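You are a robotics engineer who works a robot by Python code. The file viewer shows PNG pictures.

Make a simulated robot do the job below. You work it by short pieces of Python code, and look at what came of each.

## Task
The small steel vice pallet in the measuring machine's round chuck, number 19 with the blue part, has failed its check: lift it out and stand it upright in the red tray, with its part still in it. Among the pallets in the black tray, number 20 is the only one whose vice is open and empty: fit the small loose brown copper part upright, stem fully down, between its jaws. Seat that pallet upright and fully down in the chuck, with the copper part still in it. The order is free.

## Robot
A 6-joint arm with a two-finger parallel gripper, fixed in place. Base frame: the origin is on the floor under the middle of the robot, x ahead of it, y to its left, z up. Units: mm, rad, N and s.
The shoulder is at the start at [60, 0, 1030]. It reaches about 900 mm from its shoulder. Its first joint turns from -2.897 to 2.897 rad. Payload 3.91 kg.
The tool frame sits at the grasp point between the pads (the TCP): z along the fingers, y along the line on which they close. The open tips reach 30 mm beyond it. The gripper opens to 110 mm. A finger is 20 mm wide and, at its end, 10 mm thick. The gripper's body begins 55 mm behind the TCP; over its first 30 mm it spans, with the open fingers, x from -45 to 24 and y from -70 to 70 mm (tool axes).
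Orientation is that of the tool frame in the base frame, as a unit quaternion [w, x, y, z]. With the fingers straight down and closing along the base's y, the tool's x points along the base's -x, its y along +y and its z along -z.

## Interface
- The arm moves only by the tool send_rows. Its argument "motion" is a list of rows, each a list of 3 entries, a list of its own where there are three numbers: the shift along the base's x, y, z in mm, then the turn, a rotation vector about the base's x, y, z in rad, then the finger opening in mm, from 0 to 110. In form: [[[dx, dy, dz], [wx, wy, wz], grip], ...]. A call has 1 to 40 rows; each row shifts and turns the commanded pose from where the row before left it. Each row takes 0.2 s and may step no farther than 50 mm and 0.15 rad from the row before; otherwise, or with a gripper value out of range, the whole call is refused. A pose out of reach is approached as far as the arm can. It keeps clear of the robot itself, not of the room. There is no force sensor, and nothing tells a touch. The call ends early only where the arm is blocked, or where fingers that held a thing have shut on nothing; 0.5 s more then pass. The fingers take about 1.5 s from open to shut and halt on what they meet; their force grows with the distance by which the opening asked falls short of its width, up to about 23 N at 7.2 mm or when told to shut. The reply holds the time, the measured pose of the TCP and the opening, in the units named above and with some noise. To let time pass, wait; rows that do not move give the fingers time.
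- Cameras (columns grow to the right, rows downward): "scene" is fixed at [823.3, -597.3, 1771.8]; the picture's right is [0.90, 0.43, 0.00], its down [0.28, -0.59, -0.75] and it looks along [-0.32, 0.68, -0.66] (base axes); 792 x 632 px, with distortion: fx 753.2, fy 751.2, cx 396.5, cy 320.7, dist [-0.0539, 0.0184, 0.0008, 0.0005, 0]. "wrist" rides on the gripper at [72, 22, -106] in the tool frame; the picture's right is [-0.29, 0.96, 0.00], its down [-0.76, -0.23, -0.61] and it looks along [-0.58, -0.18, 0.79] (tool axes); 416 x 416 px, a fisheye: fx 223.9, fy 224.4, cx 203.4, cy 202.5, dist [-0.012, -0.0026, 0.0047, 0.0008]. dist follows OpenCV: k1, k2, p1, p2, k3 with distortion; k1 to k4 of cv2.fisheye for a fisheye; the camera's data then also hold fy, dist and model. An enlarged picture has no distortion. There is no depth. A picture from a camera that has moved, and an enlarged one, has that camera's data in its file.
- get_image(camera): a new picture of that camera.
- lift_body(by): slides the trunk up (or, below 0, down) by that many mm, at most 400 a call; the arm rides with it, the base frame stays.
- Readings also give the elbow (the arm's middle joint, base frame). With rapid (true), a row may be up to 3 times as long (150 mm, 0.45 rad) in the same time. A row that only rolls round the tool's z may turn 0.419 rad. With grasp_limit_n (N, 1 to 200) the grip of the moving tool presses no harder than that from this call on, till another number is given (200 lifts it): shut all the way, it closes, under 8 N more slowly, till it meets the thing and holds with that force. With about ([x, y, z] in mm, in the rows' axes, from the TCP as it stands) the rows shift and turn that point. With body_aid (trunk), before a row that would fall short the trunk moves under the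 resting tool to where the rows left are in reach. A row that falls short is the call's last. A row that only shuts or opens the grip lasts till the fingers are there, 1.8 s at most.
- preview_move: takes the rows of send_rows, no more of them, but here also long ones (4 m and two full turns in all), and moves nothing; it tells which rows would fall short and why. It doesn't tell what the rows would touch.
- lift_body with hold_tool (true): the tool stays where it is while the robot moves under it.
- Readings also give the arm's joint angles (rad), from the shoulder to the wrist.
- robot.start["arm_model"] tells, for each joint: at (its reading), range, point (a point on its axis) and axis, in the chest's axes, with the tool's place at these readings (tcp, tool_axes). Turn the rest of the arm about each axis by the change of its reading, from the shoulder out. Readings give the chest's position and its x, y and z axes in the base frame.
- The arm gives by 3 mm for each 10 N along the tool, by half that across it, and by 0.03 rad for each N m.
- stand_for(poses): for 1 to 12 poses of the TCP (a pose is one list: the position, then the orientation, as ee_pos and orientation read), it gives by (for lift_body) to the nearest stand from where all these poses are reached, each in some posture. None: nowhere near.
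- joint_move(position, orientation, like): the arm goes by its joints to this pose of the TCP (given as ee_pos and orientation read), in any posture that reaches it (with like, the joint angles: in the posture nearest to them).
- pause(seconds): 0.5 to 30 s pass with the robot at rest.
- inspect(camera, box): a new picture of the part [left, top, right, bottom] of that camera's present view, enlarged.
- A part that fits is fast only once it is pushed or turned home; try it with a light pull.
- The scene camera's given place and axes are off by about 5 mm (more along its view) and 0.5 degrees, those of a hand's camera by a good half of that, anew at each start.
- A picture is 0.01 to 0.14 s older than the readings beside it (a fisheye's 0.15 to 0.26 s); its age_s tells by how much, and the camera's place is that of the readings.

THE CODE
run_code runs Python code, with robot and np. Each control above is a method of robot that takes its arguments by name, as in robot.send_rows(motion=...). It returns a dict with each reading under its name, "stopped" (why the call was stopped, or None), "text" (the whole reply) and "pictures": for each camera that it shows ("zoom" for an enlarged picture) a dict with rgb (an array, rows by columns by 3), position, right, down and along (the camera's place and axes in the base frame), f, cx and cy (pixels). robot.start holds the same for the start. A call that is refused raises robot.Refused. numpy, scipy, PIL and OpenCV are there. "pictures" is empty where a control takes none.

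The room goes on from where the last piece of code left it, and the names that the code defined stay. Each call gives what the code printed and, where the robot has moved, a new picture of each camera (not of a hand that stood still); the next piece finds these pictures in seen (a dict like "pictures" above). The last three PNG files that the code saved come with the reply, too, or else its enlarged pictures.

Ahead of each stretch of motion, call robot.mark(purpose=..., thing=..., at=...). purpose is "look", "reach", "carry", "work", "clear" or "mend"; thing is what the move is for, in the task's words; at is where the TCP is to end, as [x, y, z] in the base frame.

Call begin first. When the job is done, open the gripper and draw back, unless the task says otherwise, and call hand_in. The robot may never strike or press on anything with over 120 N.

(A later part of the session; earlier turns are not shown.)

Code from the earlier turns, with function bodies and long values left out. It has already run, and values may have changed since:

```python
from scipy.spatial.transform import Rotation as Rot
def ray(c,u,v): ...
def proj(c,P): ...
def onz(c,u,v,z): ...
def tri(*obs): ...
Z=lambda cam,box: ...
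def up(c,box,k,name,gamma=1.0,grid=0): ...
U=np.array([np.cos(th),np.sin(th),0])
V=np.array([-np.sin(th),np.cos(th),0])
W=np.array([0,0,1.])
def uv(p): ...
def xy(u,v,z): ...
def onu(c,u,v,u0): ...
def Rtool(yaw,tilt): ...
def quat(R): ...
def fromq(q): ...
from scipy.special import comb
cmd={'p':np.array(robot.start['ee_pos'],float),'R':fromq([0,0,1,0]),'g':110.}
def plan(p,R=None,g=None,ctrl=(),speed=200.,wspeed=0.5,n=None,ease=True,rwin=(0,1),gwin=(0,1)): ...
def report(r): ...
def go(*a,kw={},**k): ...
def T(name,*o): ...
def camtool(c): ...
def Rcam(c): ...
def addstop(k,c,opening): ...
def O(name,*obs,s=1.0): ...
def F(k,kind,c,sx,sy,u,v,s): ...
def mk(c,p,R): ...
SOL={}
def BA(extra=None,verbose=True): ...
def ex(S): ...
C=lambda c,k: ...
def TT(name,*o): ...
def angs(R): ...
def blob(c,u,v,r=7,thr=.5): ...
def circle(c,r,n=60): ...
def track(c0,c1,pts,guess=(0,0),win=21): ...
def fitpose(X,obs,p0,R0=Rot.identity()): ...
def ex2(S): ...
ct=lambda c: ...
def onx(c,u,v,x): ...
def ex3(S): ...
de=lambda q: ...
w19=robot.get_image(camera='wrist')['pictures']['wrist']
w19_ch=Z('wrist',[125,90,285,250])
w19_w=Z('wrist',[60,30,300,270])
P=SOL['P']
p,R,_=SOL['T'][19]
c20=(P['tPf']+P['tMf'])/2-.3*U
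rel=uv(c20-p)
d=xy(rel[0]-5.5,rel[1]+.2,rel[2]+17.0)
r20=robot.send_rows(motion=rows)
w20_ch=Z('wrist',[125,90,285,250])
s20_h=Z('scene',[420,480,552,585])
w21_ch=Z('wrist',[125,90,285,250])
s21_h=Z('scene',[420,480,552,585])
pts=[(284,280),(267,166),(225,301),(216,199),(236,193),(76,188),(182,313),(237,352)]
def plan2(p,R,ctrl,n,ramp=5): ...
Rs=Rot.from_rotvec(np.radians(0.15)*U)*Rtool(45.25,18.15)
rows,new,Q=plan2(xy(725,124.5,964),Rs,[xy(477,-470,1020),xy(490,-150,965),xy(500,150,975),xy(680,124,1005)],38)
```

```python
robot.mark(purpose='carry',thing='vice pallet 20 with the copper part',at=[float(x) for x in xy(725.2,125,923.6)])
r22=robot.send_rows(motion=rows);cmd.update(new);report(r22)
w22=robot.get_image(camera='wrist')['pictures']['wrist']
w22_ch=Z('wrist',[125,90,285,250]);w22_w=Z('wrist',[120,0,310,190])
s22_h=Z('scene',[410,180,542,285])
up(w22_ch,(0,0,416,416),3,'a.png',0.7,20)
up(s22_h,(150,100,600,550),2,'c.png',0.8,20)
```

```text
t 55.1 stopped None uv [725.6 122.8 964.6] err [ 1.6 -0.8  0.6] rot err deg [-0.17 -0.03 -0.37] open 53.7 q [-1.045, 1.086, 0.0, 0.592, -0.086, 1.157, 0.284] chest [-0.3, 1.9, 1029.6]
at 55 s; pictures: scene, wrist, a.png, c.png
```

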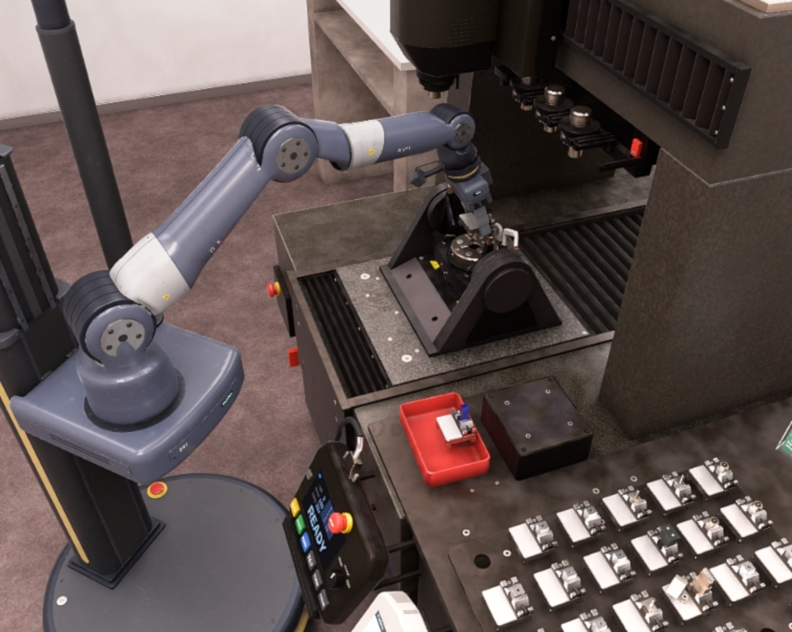

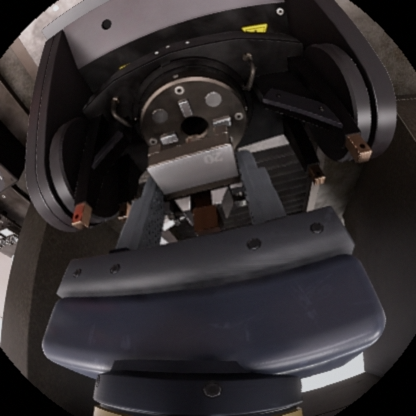

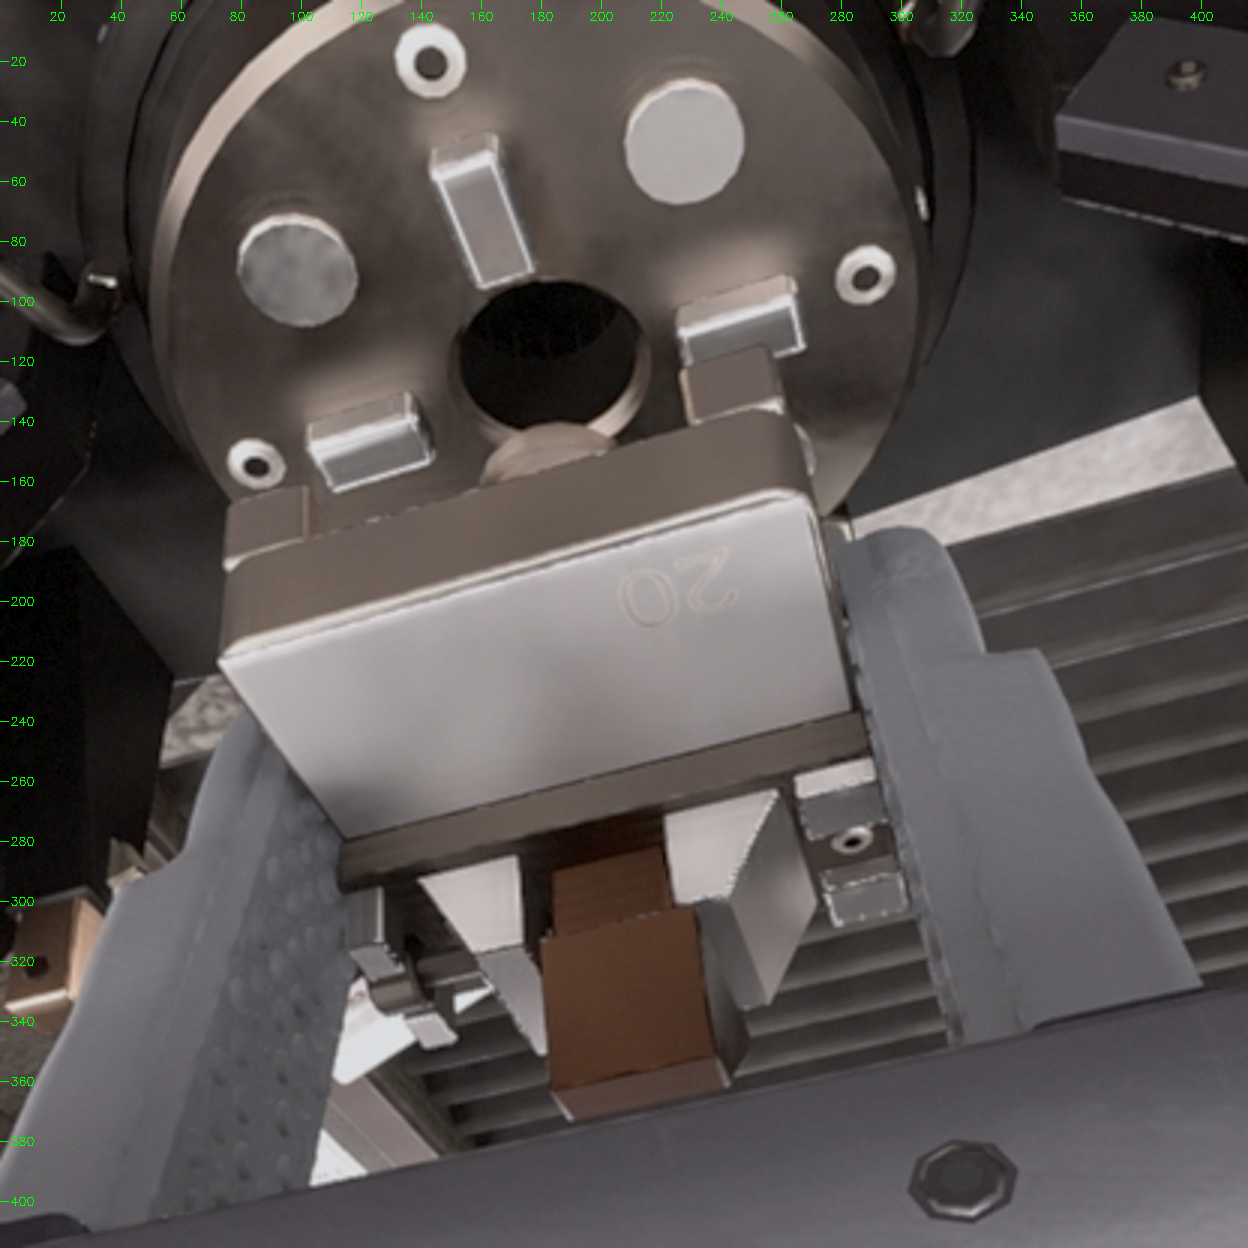

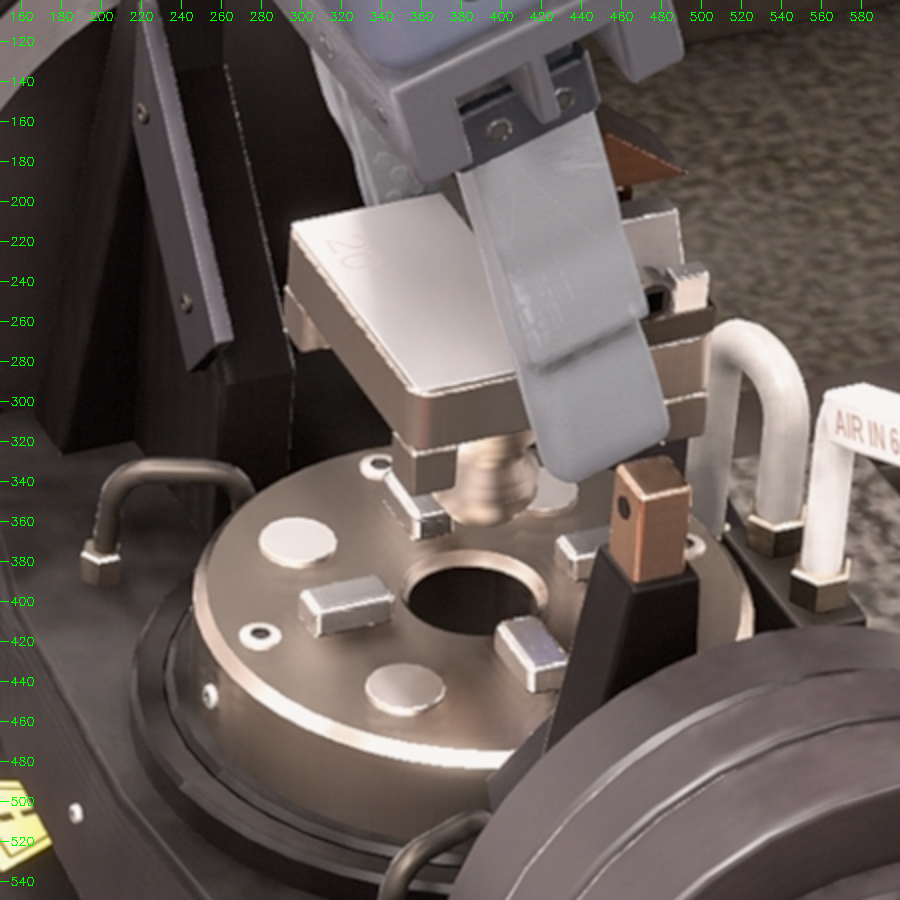

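```python
# pallet model from its rest in the tray
c20=(P['tPf']+P['tMf'])/2-.3*U
N20=['tMn','tPn','tPf','tMf','vring20','jF1','jM1','jMb','bM']
X20=np.array([P[n]-c20 for n in N20]);print(np.array([uv(x) for x in X20]))
px20=[(73,220.5),(268,166),(283,236.5),(114.5,279.5),(284,279.5),(225.3,301),(174.5,311.8),(172.5,285.3),(113,294.5)]
def chuckstop(k,w,ww,g):
    addstop(k,w,g);BA(ex3,verbose=False)
    for n,r_ in (('d1',7),('d2',7),('d3',7),('ringB',16),('ringS',8)):
        u,v=proj(C(ww,k),SOL['P'][n])[0]
        if 20<u<396 and 20<v<396:
            q=blob(ww,u,v,r_)
            if np.hypot(q[0]-u,q[1]-v)<2:O(n,(k,ww,*q),s=.6)
            else: print('skip',n)
    BA(ex3,verbose=False)
O('ringN',(22,w22_ch,143.5,20.2),s=.6);O('ringM',(22,w22_ch,85.6,154.6),s=.6);O('ringP',(22,w22_ch,288.6,91.4),s=.6);O('padP',(22,w22_ch,228.3,47.8));O('padM',(22,w22_ch,99.3,90.5))
chuckstop(22,w22,w22_w,53.7);P=SOL['P'];p,R,_=SOL['T'][22];print(uv(p),angs(R))
cc=(P['ringP']+P['ringM'])/2;print('chuck',uv(cc),uv(P['ringN']),uv(P['padP']),uv(P['padM']),'19 at start',uv((P['pPf']+P['pMf'])/2-.3*U))
pp,RR,e=fitpose(X20,[(C(w22_ch,22),range(9),px20)],p+xy(5,0,-16));rv=np.degrees(RR.as_rotvec());print(uv(pp),'rot about u,v,z',rv@U,rv@V,rv[2],np.abs(e).mean())
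pp,RR,e=fitpose(X20,[(C(w22_ch,22),range(9),px20),(C(s22_h,'s'),[0,1,2],[(358,294),(295.5,211),(369,196)])],p+xy(5,0,-16));rv=np.degrees(RR.as_rotvec());print(uv(pp),'rot about u,v,z',rv@U,rv@V,rv[2],np.abs(e).mean(),e[-6:])
print('hole in tray',uv(c20))
cs=C(s22_h,'s');q=proj(cs,circle(pp+RR.apply([0,0,-41]),9));print('stud x',q[:,0].min(),q[:,0].max());q=proj(cs,circle(cc,12));print('bore x',q[:,0].min(),q[:,0].max())
up(s22_h,(320,290,460,430),7,'b.png',0.8,10)
```

```text
[[-26.9 -25.8   0. ]
 [-26.8  26.1  -0. ]
 [  0.3  26.2  -0. ]
 [  0.3 -26.2   0. ]
 [ 12.9  23.2   5.7]
 [  2.7   6.3  15.7]
 [  2.6  -8.8  15.8]
 [  2.6  -8.8   5.6]
 [  0.6 -26.7   4.7]]
[725.6 124.5 964.4] [44.78 18.26  0.11]
chuck [730.1 125.1 886.2] [691.1 125.1 886.2] [707.5 147.6 886.9] [707.6 102.6 886.8] 19 at start [730.9 125.  907.9]
[731.3 124.1 948.8] rot about u,v,z -0.2948400150480791 -0.15406799015876696 -0.6125212303940847 0.40062186950497547
[730.7 124.3 949.3] rot about u,v,z 0.07175765411307372 0.2518735204435767 -0.2628181360158564 0.47200845996172447 [-0.21   0.559 -0.336 -0.136  1.364  0.303]
hole in tray [ 482.4 -476.6  803.1]
stud x 365.29558179143953 419.3275957574312
bore x 350.06848911891836 421.3977314830912
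at 55 s; pictures: b.png
```

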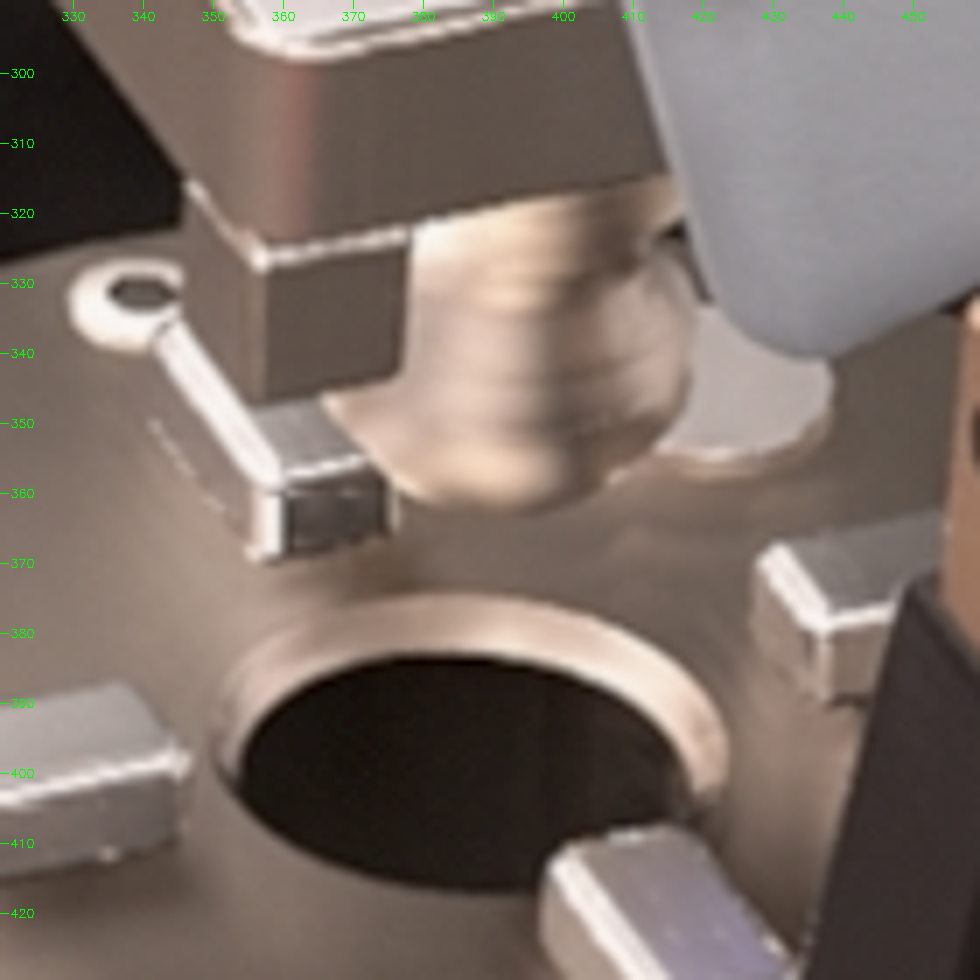

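```python
d=xy(-0.1,0.9,-36)
r23=go(cmd['p']+d,Rot.from_rotvec(np.radians(0.4)*W)*cmd['R'],ctrl=[cmd['p']+d*[1,1,.25]],n=8,rwin=(0,.4))
w23=robot.get_image(camera='wrist')['pictures']['wrist']
w23_ch=Z('wrist',[125,90,285,250]);w23_w=Z('wrist',[120,0,310,190])
s23_h=Z('scene',[410,180,542,285])
up(w23_ch,(0,0,416,416),3,'a.png',0.7,20)
up(s23_h,(150,100,600,550),2,'c.png',0.8,20)
```

```text
t 56.9 stopped None uv [724.4 124.6 929.2] err [ 0.2 -1.   1.2] rot err deg [-0.16  0.06 -0.25] open 53.7 q [-1.047, 1.117, 0.0, 0.639, -0.086, 1.082, 0.283] chest [-0.3, 2.0, 1029.6]
at 57 s; pictures: scene, wrist, a.png, c.png
```

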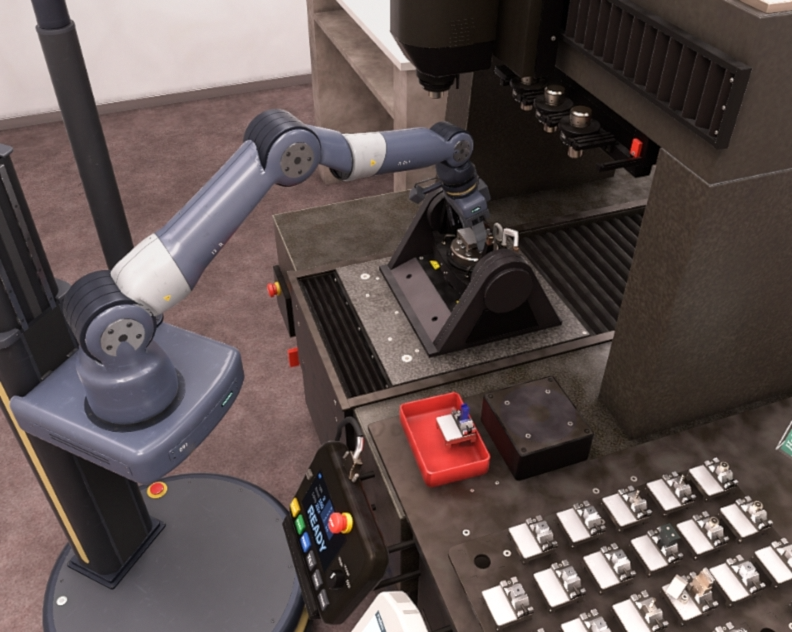

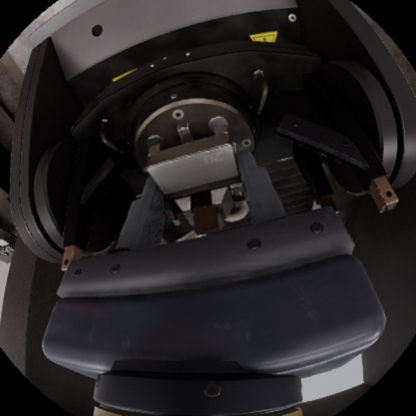

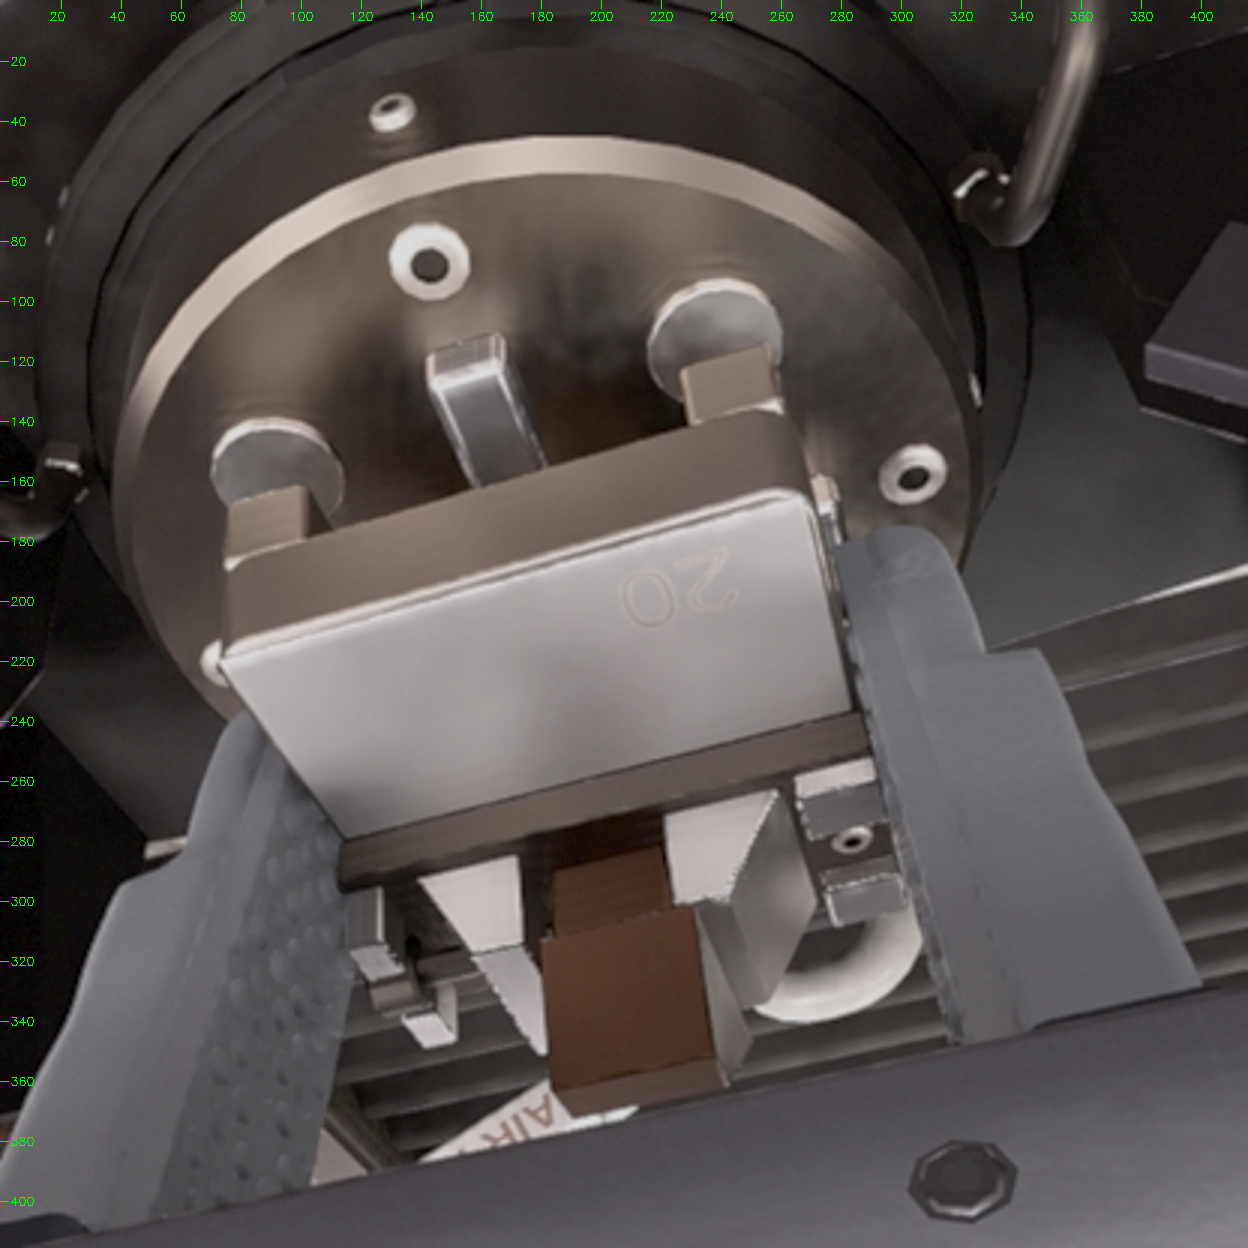

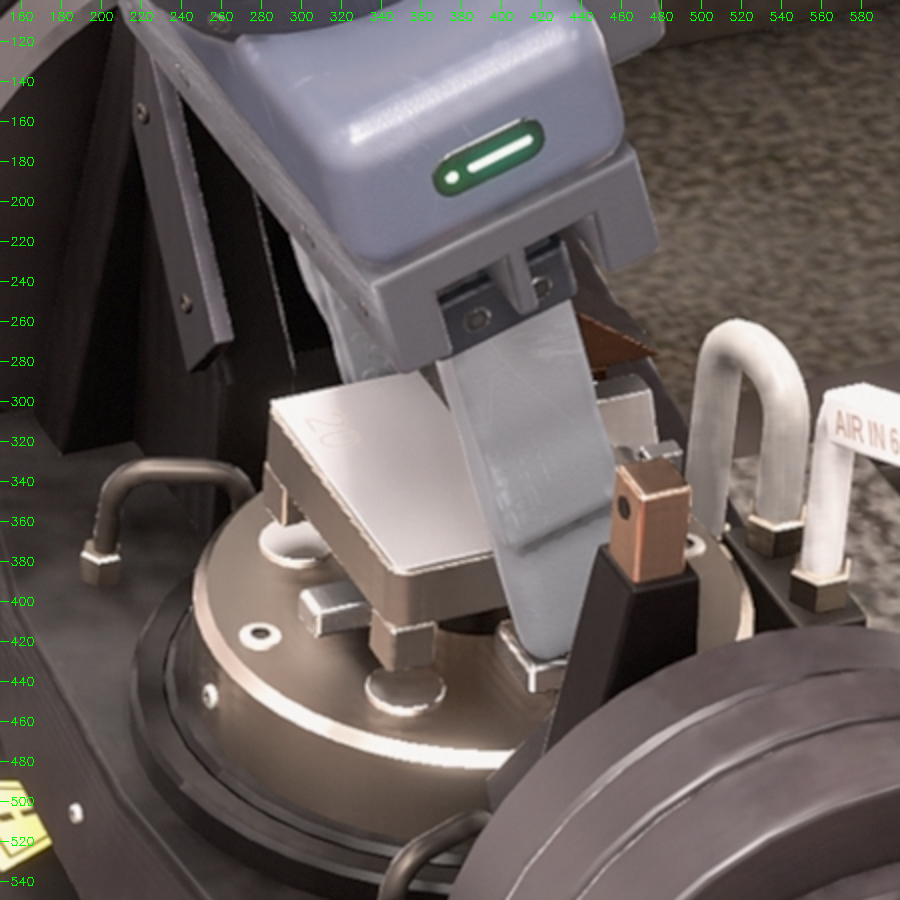

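```python
O('ringN',(23,w23_ch,143.3,87.3),s=.6);O('ringP',(23,w23_ch,304.3,158),s=.6)
chuckstop(23,w23,w23_w,53.7);P=SOL['P'];p,R,_=SOL['T'][23];print(uv(p),angs(R))
ref=(P['pPf']+P['pMf'])/2-.3*U
pp,RR,e=fitpose(X20,[(C(w23_ch,23),range(9),px20),(C(s23_h,'s'),[0,1,2],[(347,384),(285,300),(359,284.5)])],p+xy(5,0,-16));rv=np.degrees(RR.as_rotvec());print(uv(pp),'ref',uv(ref),'rot about u,v,z',rv@U,rv@V,rv[2],np.abs(e).mean())
d=ref-pp;print(uv(d));assert np.linalg.norm(d[:2])<2 and -8<d[2]<-3
dz=d[2]-2.8
rows=[[[float(d[0]*a),float(d[1]*a),float(dz*b)],[0,0,0],0.] for a,b in zip((.5,.5,0,0,0),(.12,.25,.28,.23,.12))]
robot.mark(purpose='work',thing='vice pallet 20 with the copper part',at=[float(x) for x in p+d])
r24=robot.send_rows(motion=rows);cmd['p']=cmd['p']+[d[0],d[1],dz];report(r24)
w24=robot.get_image(camera='wrist')['pictures']['wrist']
w24_ch=Z('wrist',[125,90,285,250]);w24_w=Z('wrist',[120,0,310,190])
s24_h=Z('scene',[410,180,542,285])
up(w24_ch,(0,0,416,416),3,'a.png',0.7,20)
up(s24_h,(150,100,600,550),2,'c.png',0.8,20)
```

```text
[725.  126.  930.2] [45.23 18.05  0.09]
[730.3 125.7 914.8] ref [730.9 124.9 907.7] rot about u,v,z -0.4598212433003009 -0.969901430021854 0.06194369084964968 1.0086690068067792
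[ 0.6 -0.8 -7. ]
t 58.0 stopped None uv [726.2 123.9 923.7] err [1.  0.  5.5] rot err deg [-0.17 -0.2  -0.28] open 53.7 q [-1.047, 1.124, 0.0, 0.644, -0.091, 1.068, 0.286] chest [-0.7, 1.4, 1029.8]
at 58 s; pictures: scene, wrist, a.png, c.png
```

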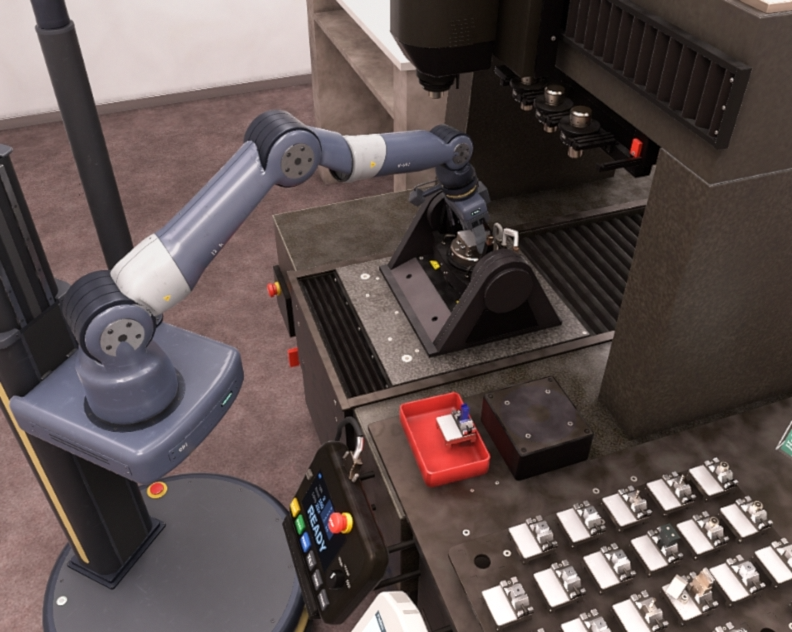

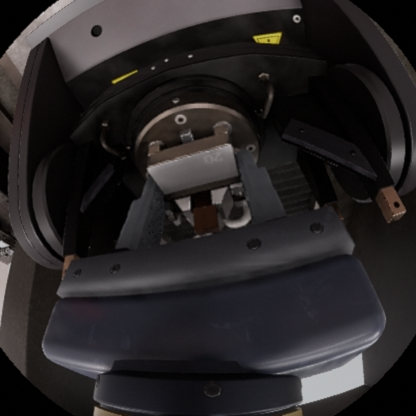

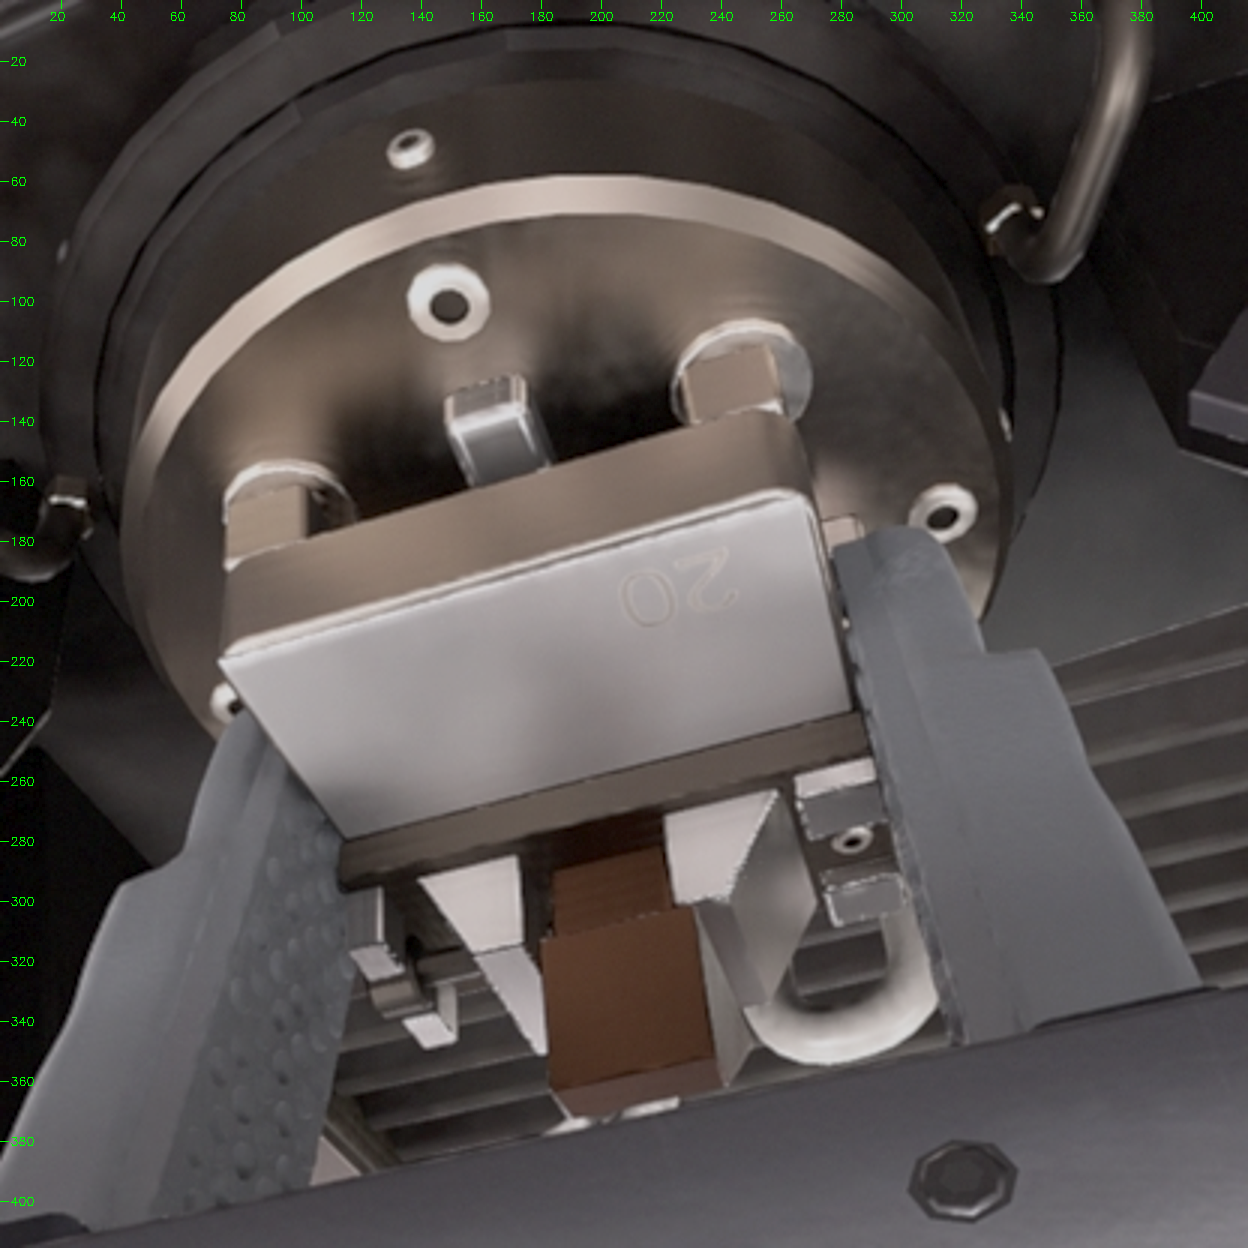

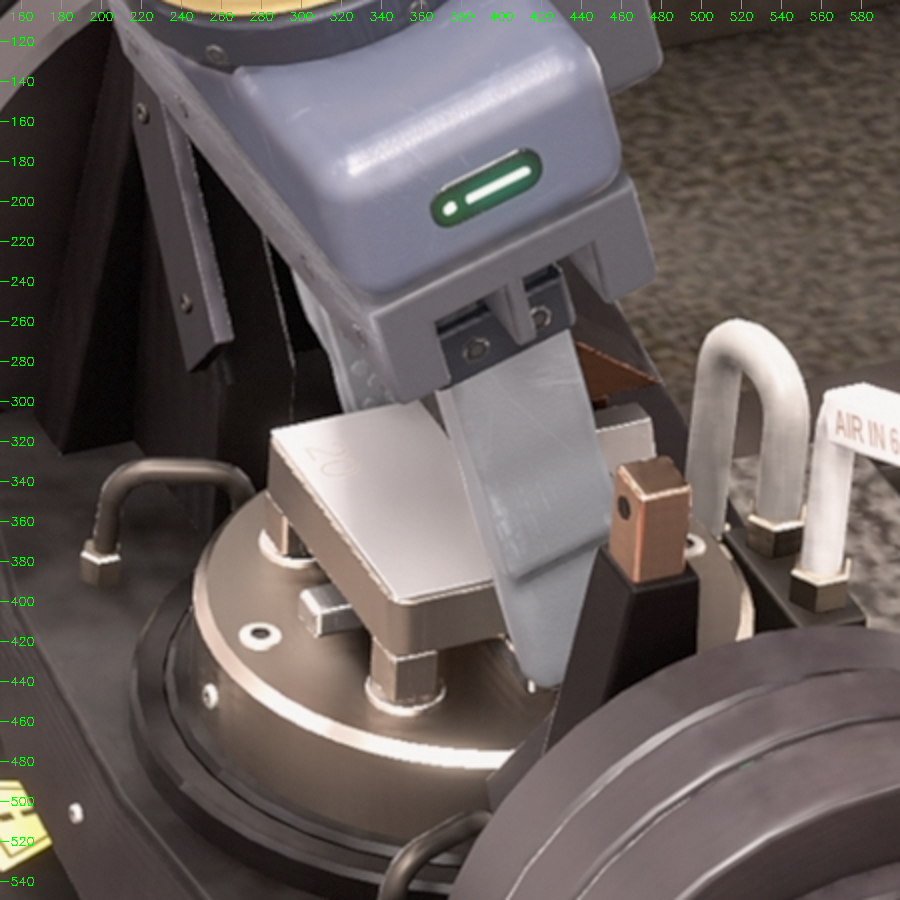

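```python
d=xy(0.5,0.6,3.8)
robot.mark(purpose='clear',thing='vice pallet 20 with the copper part',at=[float(x) for x in cmd['p']+d])
rows=[[[float(x) for x in d/2],[0,0,0],0.]]*2+[[[0,0,0],[0,0,0],g] for g in (49.5,53.,56.5,61.,67.)]
r25=robot.send_rows(motion=rows);cmd['p']=cmd['p']+d;cmd['g']=67.;report(r25)
w25=robot.get_image(camera='wrist')['pictures']['wrist']
w25_ch=Z('wrist',[125,90,285,250]);w25_w=Z('wrist',[120,0,310,190])
s25_h=Z('scene',[410,180,542,285])
up(w25_ch,(0,0,416,416),3,'a.png',0.7,20)
up(s25_h,(150,100,600,550),2,'c.png',0.8,20)
```

```text
t 59.9 stopped None uv [725.6 124.7 922.8] err [ 0.1 -0.7  0.8] rot err deg [-0.31  0.13 -0.3 ] open 66.8 q [-1.045, 1.126, 0.0, 0.639, -0.086, 1.072, 0.283] chest [-0.4, 1.7, 1029.6]
at 60 s; pictures: scene, wrist, a.png, c.png
```

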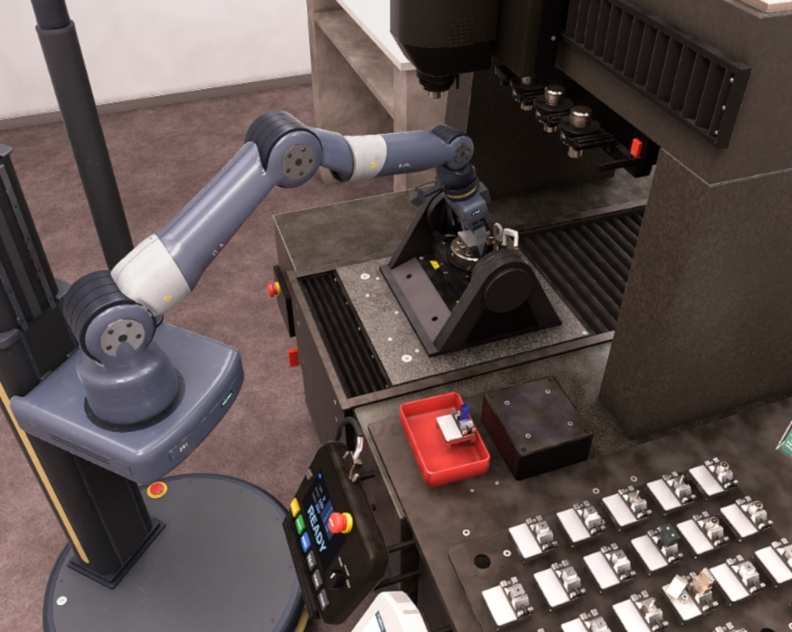

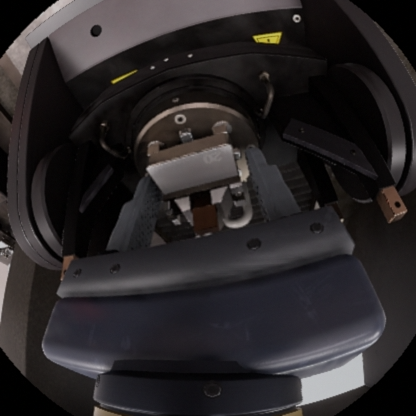

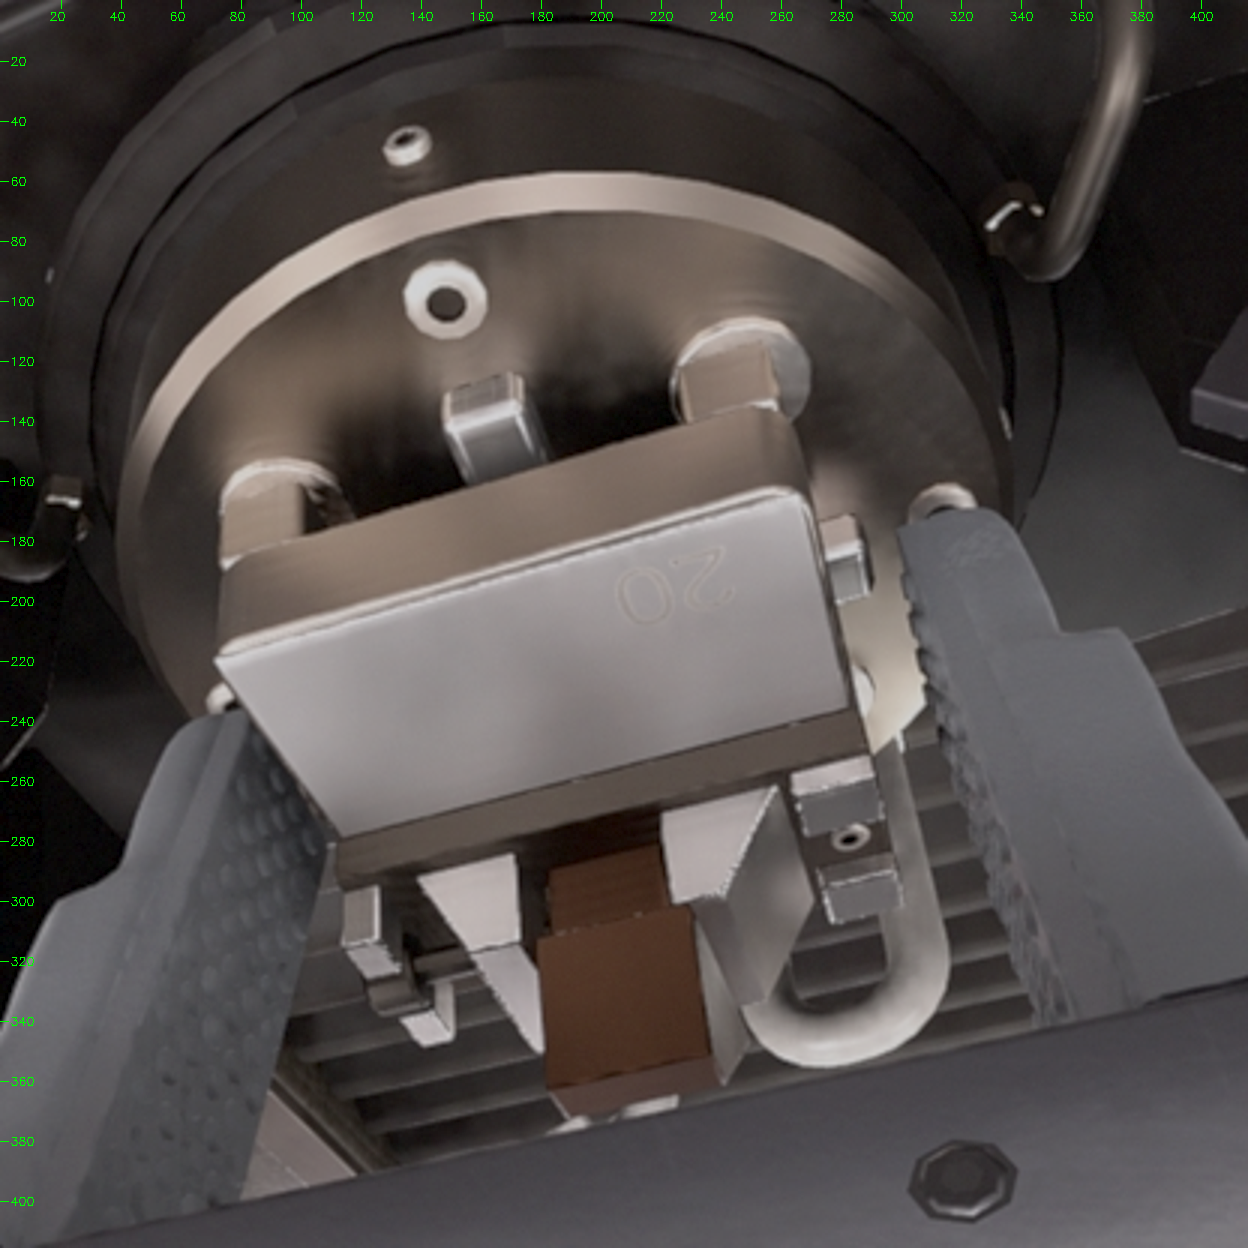

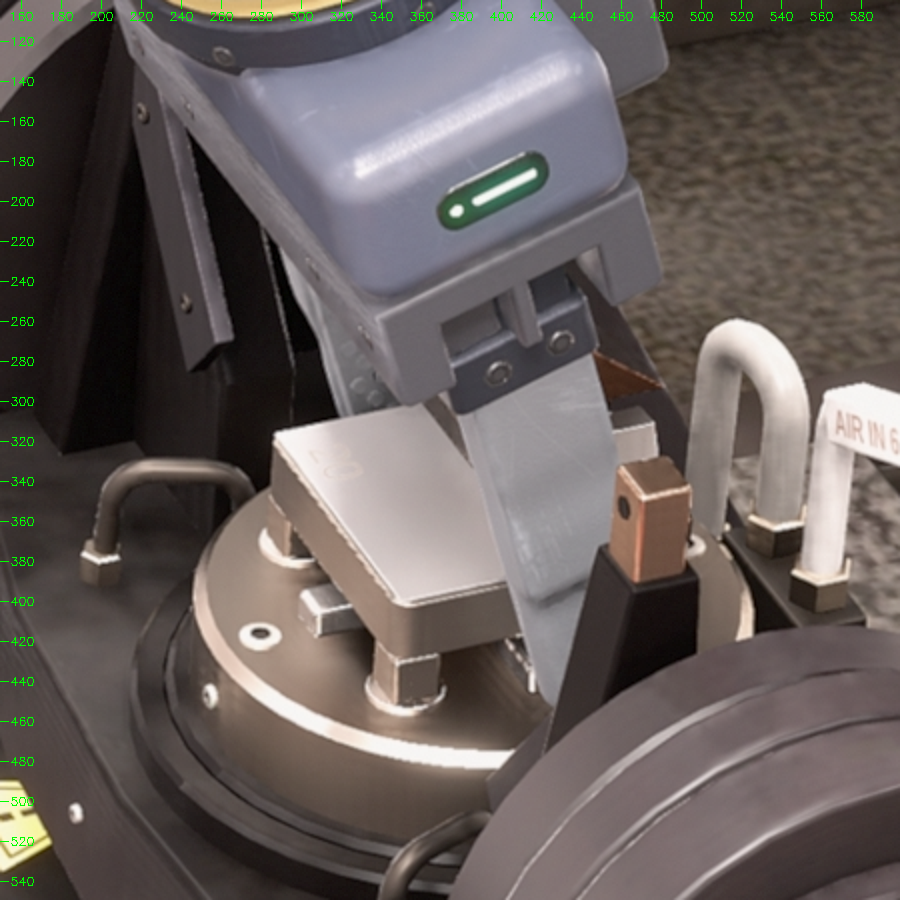

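```python
end=xy(570,125,1075)
robot.mark(purpose='clear',thing='vice pallet 20 with the copper part',at=[float(x) for x in end])
r26=go(end,g=110.,ctrl=[xy(705,125,1010),xy(660,125,1050)],speed=130,gwin=(.5,.95))
w26=robot.get_image(camera='wrist')['pictures']['wrist']
w26_ch=Z('wrist',[180,130,255,205])
s26_h=Z('scene',[410,180,542,285]);s26_r=Z('scene',[385,370,517,475])
O('ringN',(25,w25_ch,148.7,99.7),s=.6);O('ringS',(25,w25_ch,135.7,48),s=.7)
chuckstop(25,w25,w25_w,66.8);P=SOL['P'];ref=(P['pPf']+P['pMf'])/2-.3*U
px=[(71.5,220),(266.7,165.3),(281.7,235.8),(113.3,279),(283.3,278.7),(224.3,300.3),(173.5,311),(171.3,284.5),(111.7,294)]
pp,RR,e=fitpose(X20,[(C(w25_ch,25),range(9),px),(C(s25_h,'s'),[0,1],[(348.5,399.5),(286.5,316.5)])],ref);rv=np.degrees(RR.as_rotvec());print('pallet 20 - 19 at start',uv(pp-ref),'rot',rv@U,rv@V,rv[2])
up(w26_ch,(0,0,416,416),2,'a.png',0.7,20)
up(s26_h,(200,180,560,520),3,'b.png',0.8,20)
up(s26_r,(60,100,700,632),2,'c.png',0.9,20)
```

```text
t 62.7 stopped None uv [ 572.   124.4 1076.1] err [1.8 1.  1.1] rot err deg [ 0.08  0.03 -0.11] open 110.0 q [-1.126, 0.552, 0.0, 1.182, -0.11, 1.107, 0.367] chest [-0.1, 1.5, 1029.3]
pallet 20 - 19 at start [-0.7 -0.8  0.2] rot -0.41840226256316854 0.20724955607696938 -0.06245108433259229
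at 63 s; pictures: scene, wrist, a.png, b.png, c.png
```

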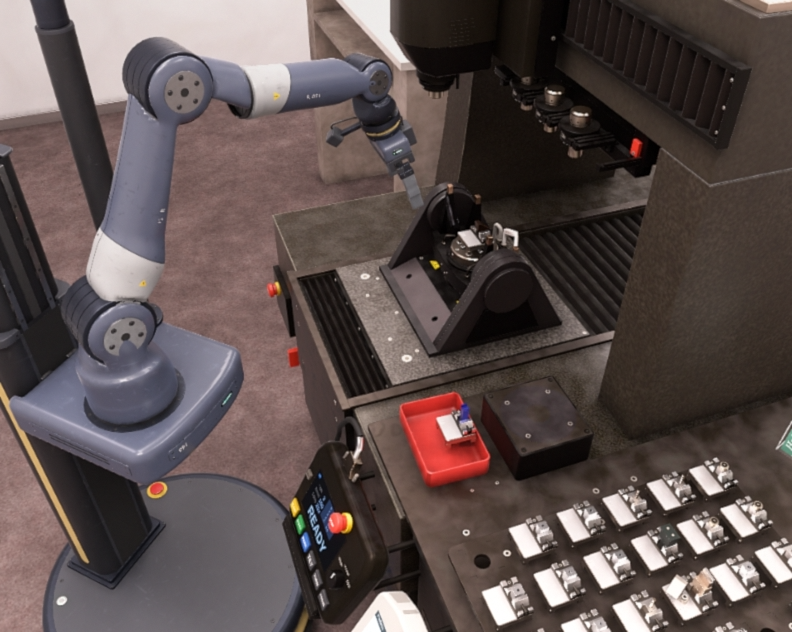

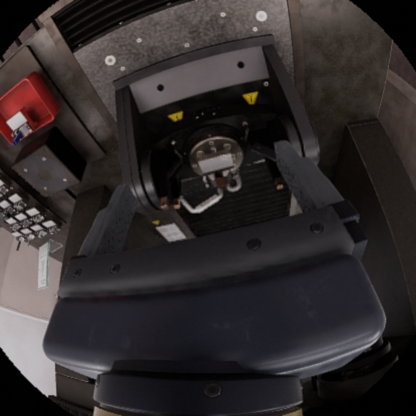

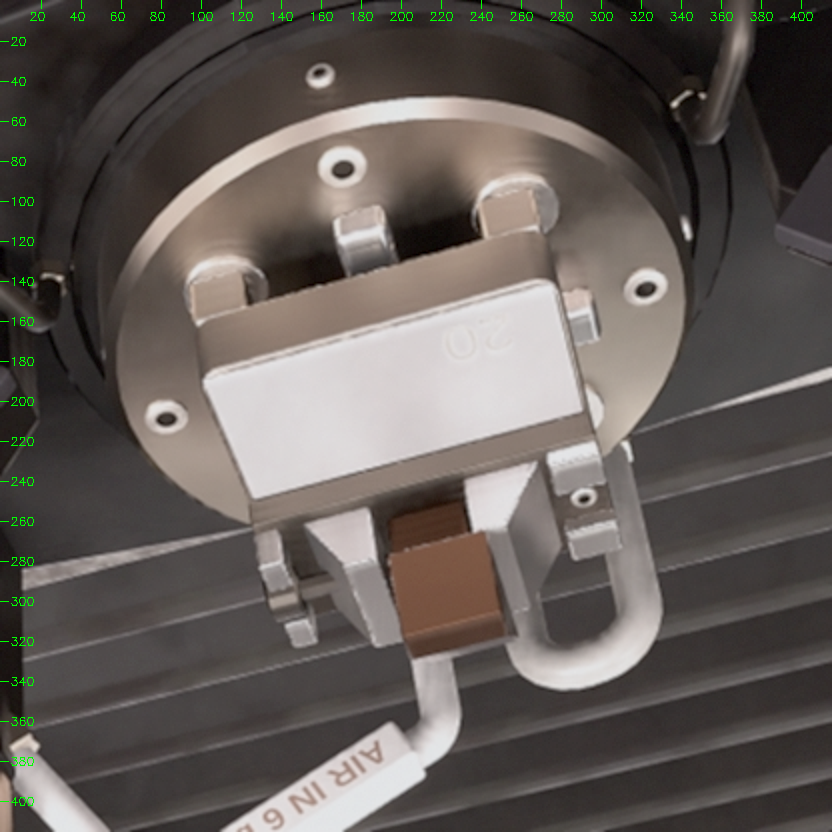

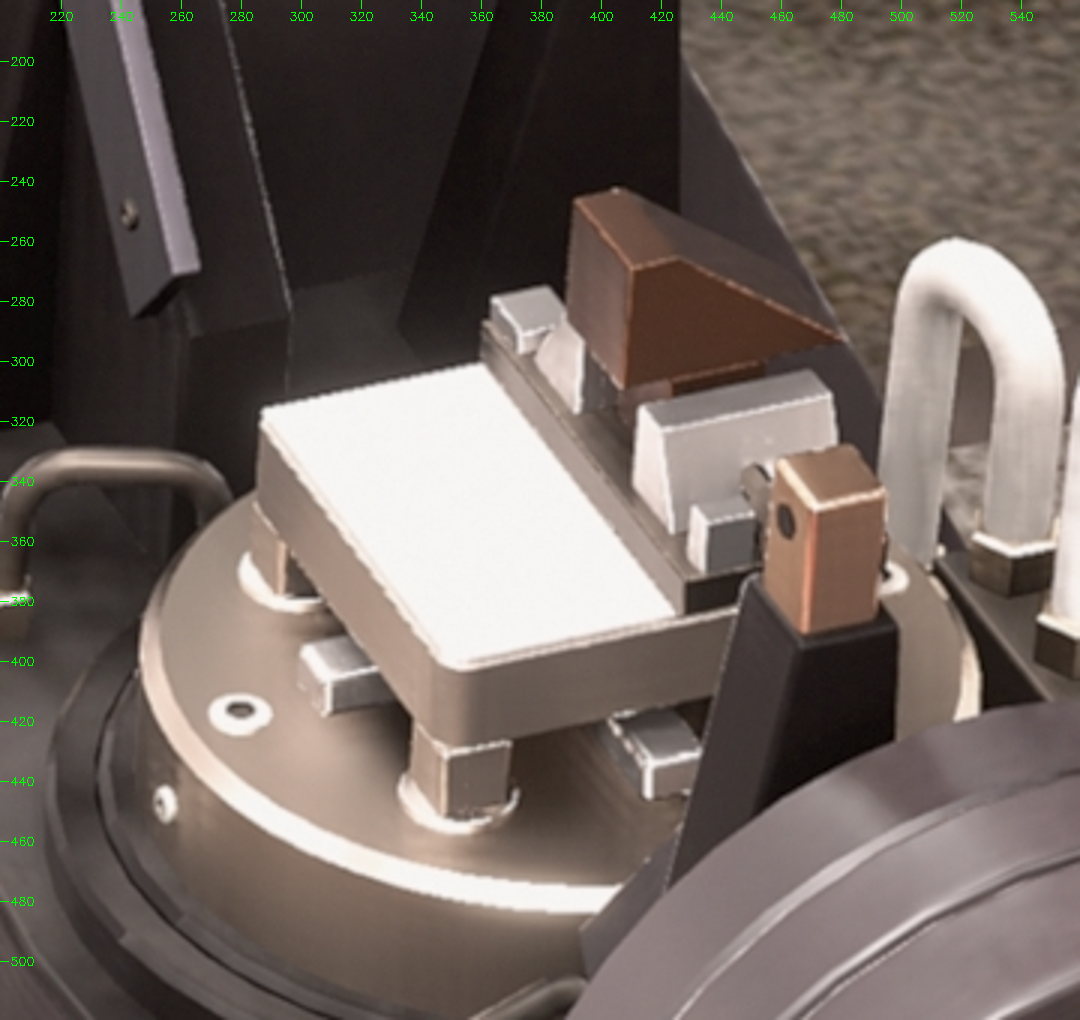

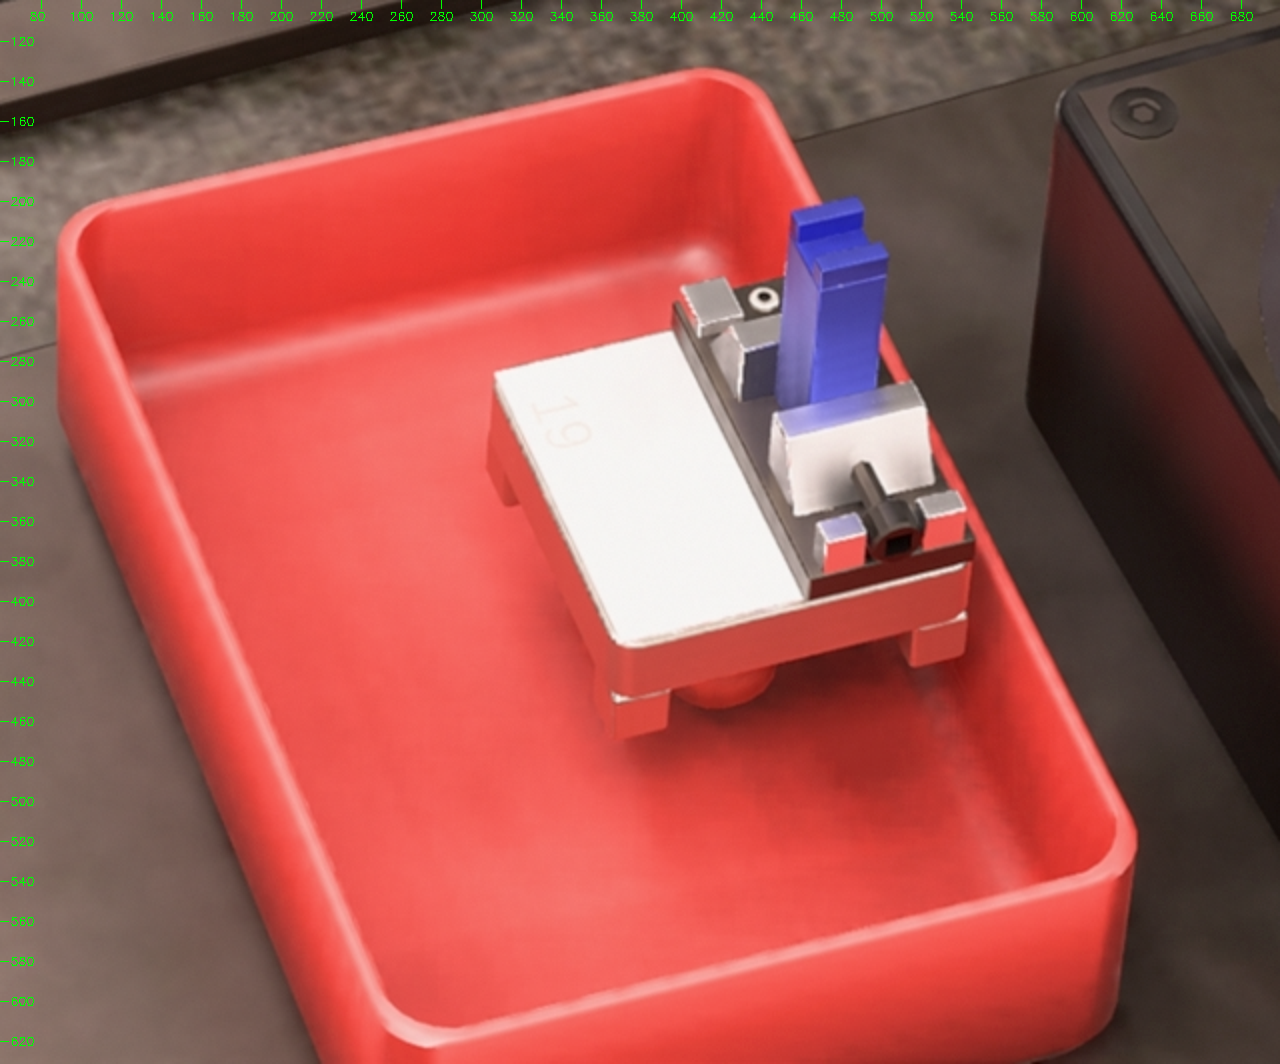

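Request:
hand_in()

```text
Handed in.
```

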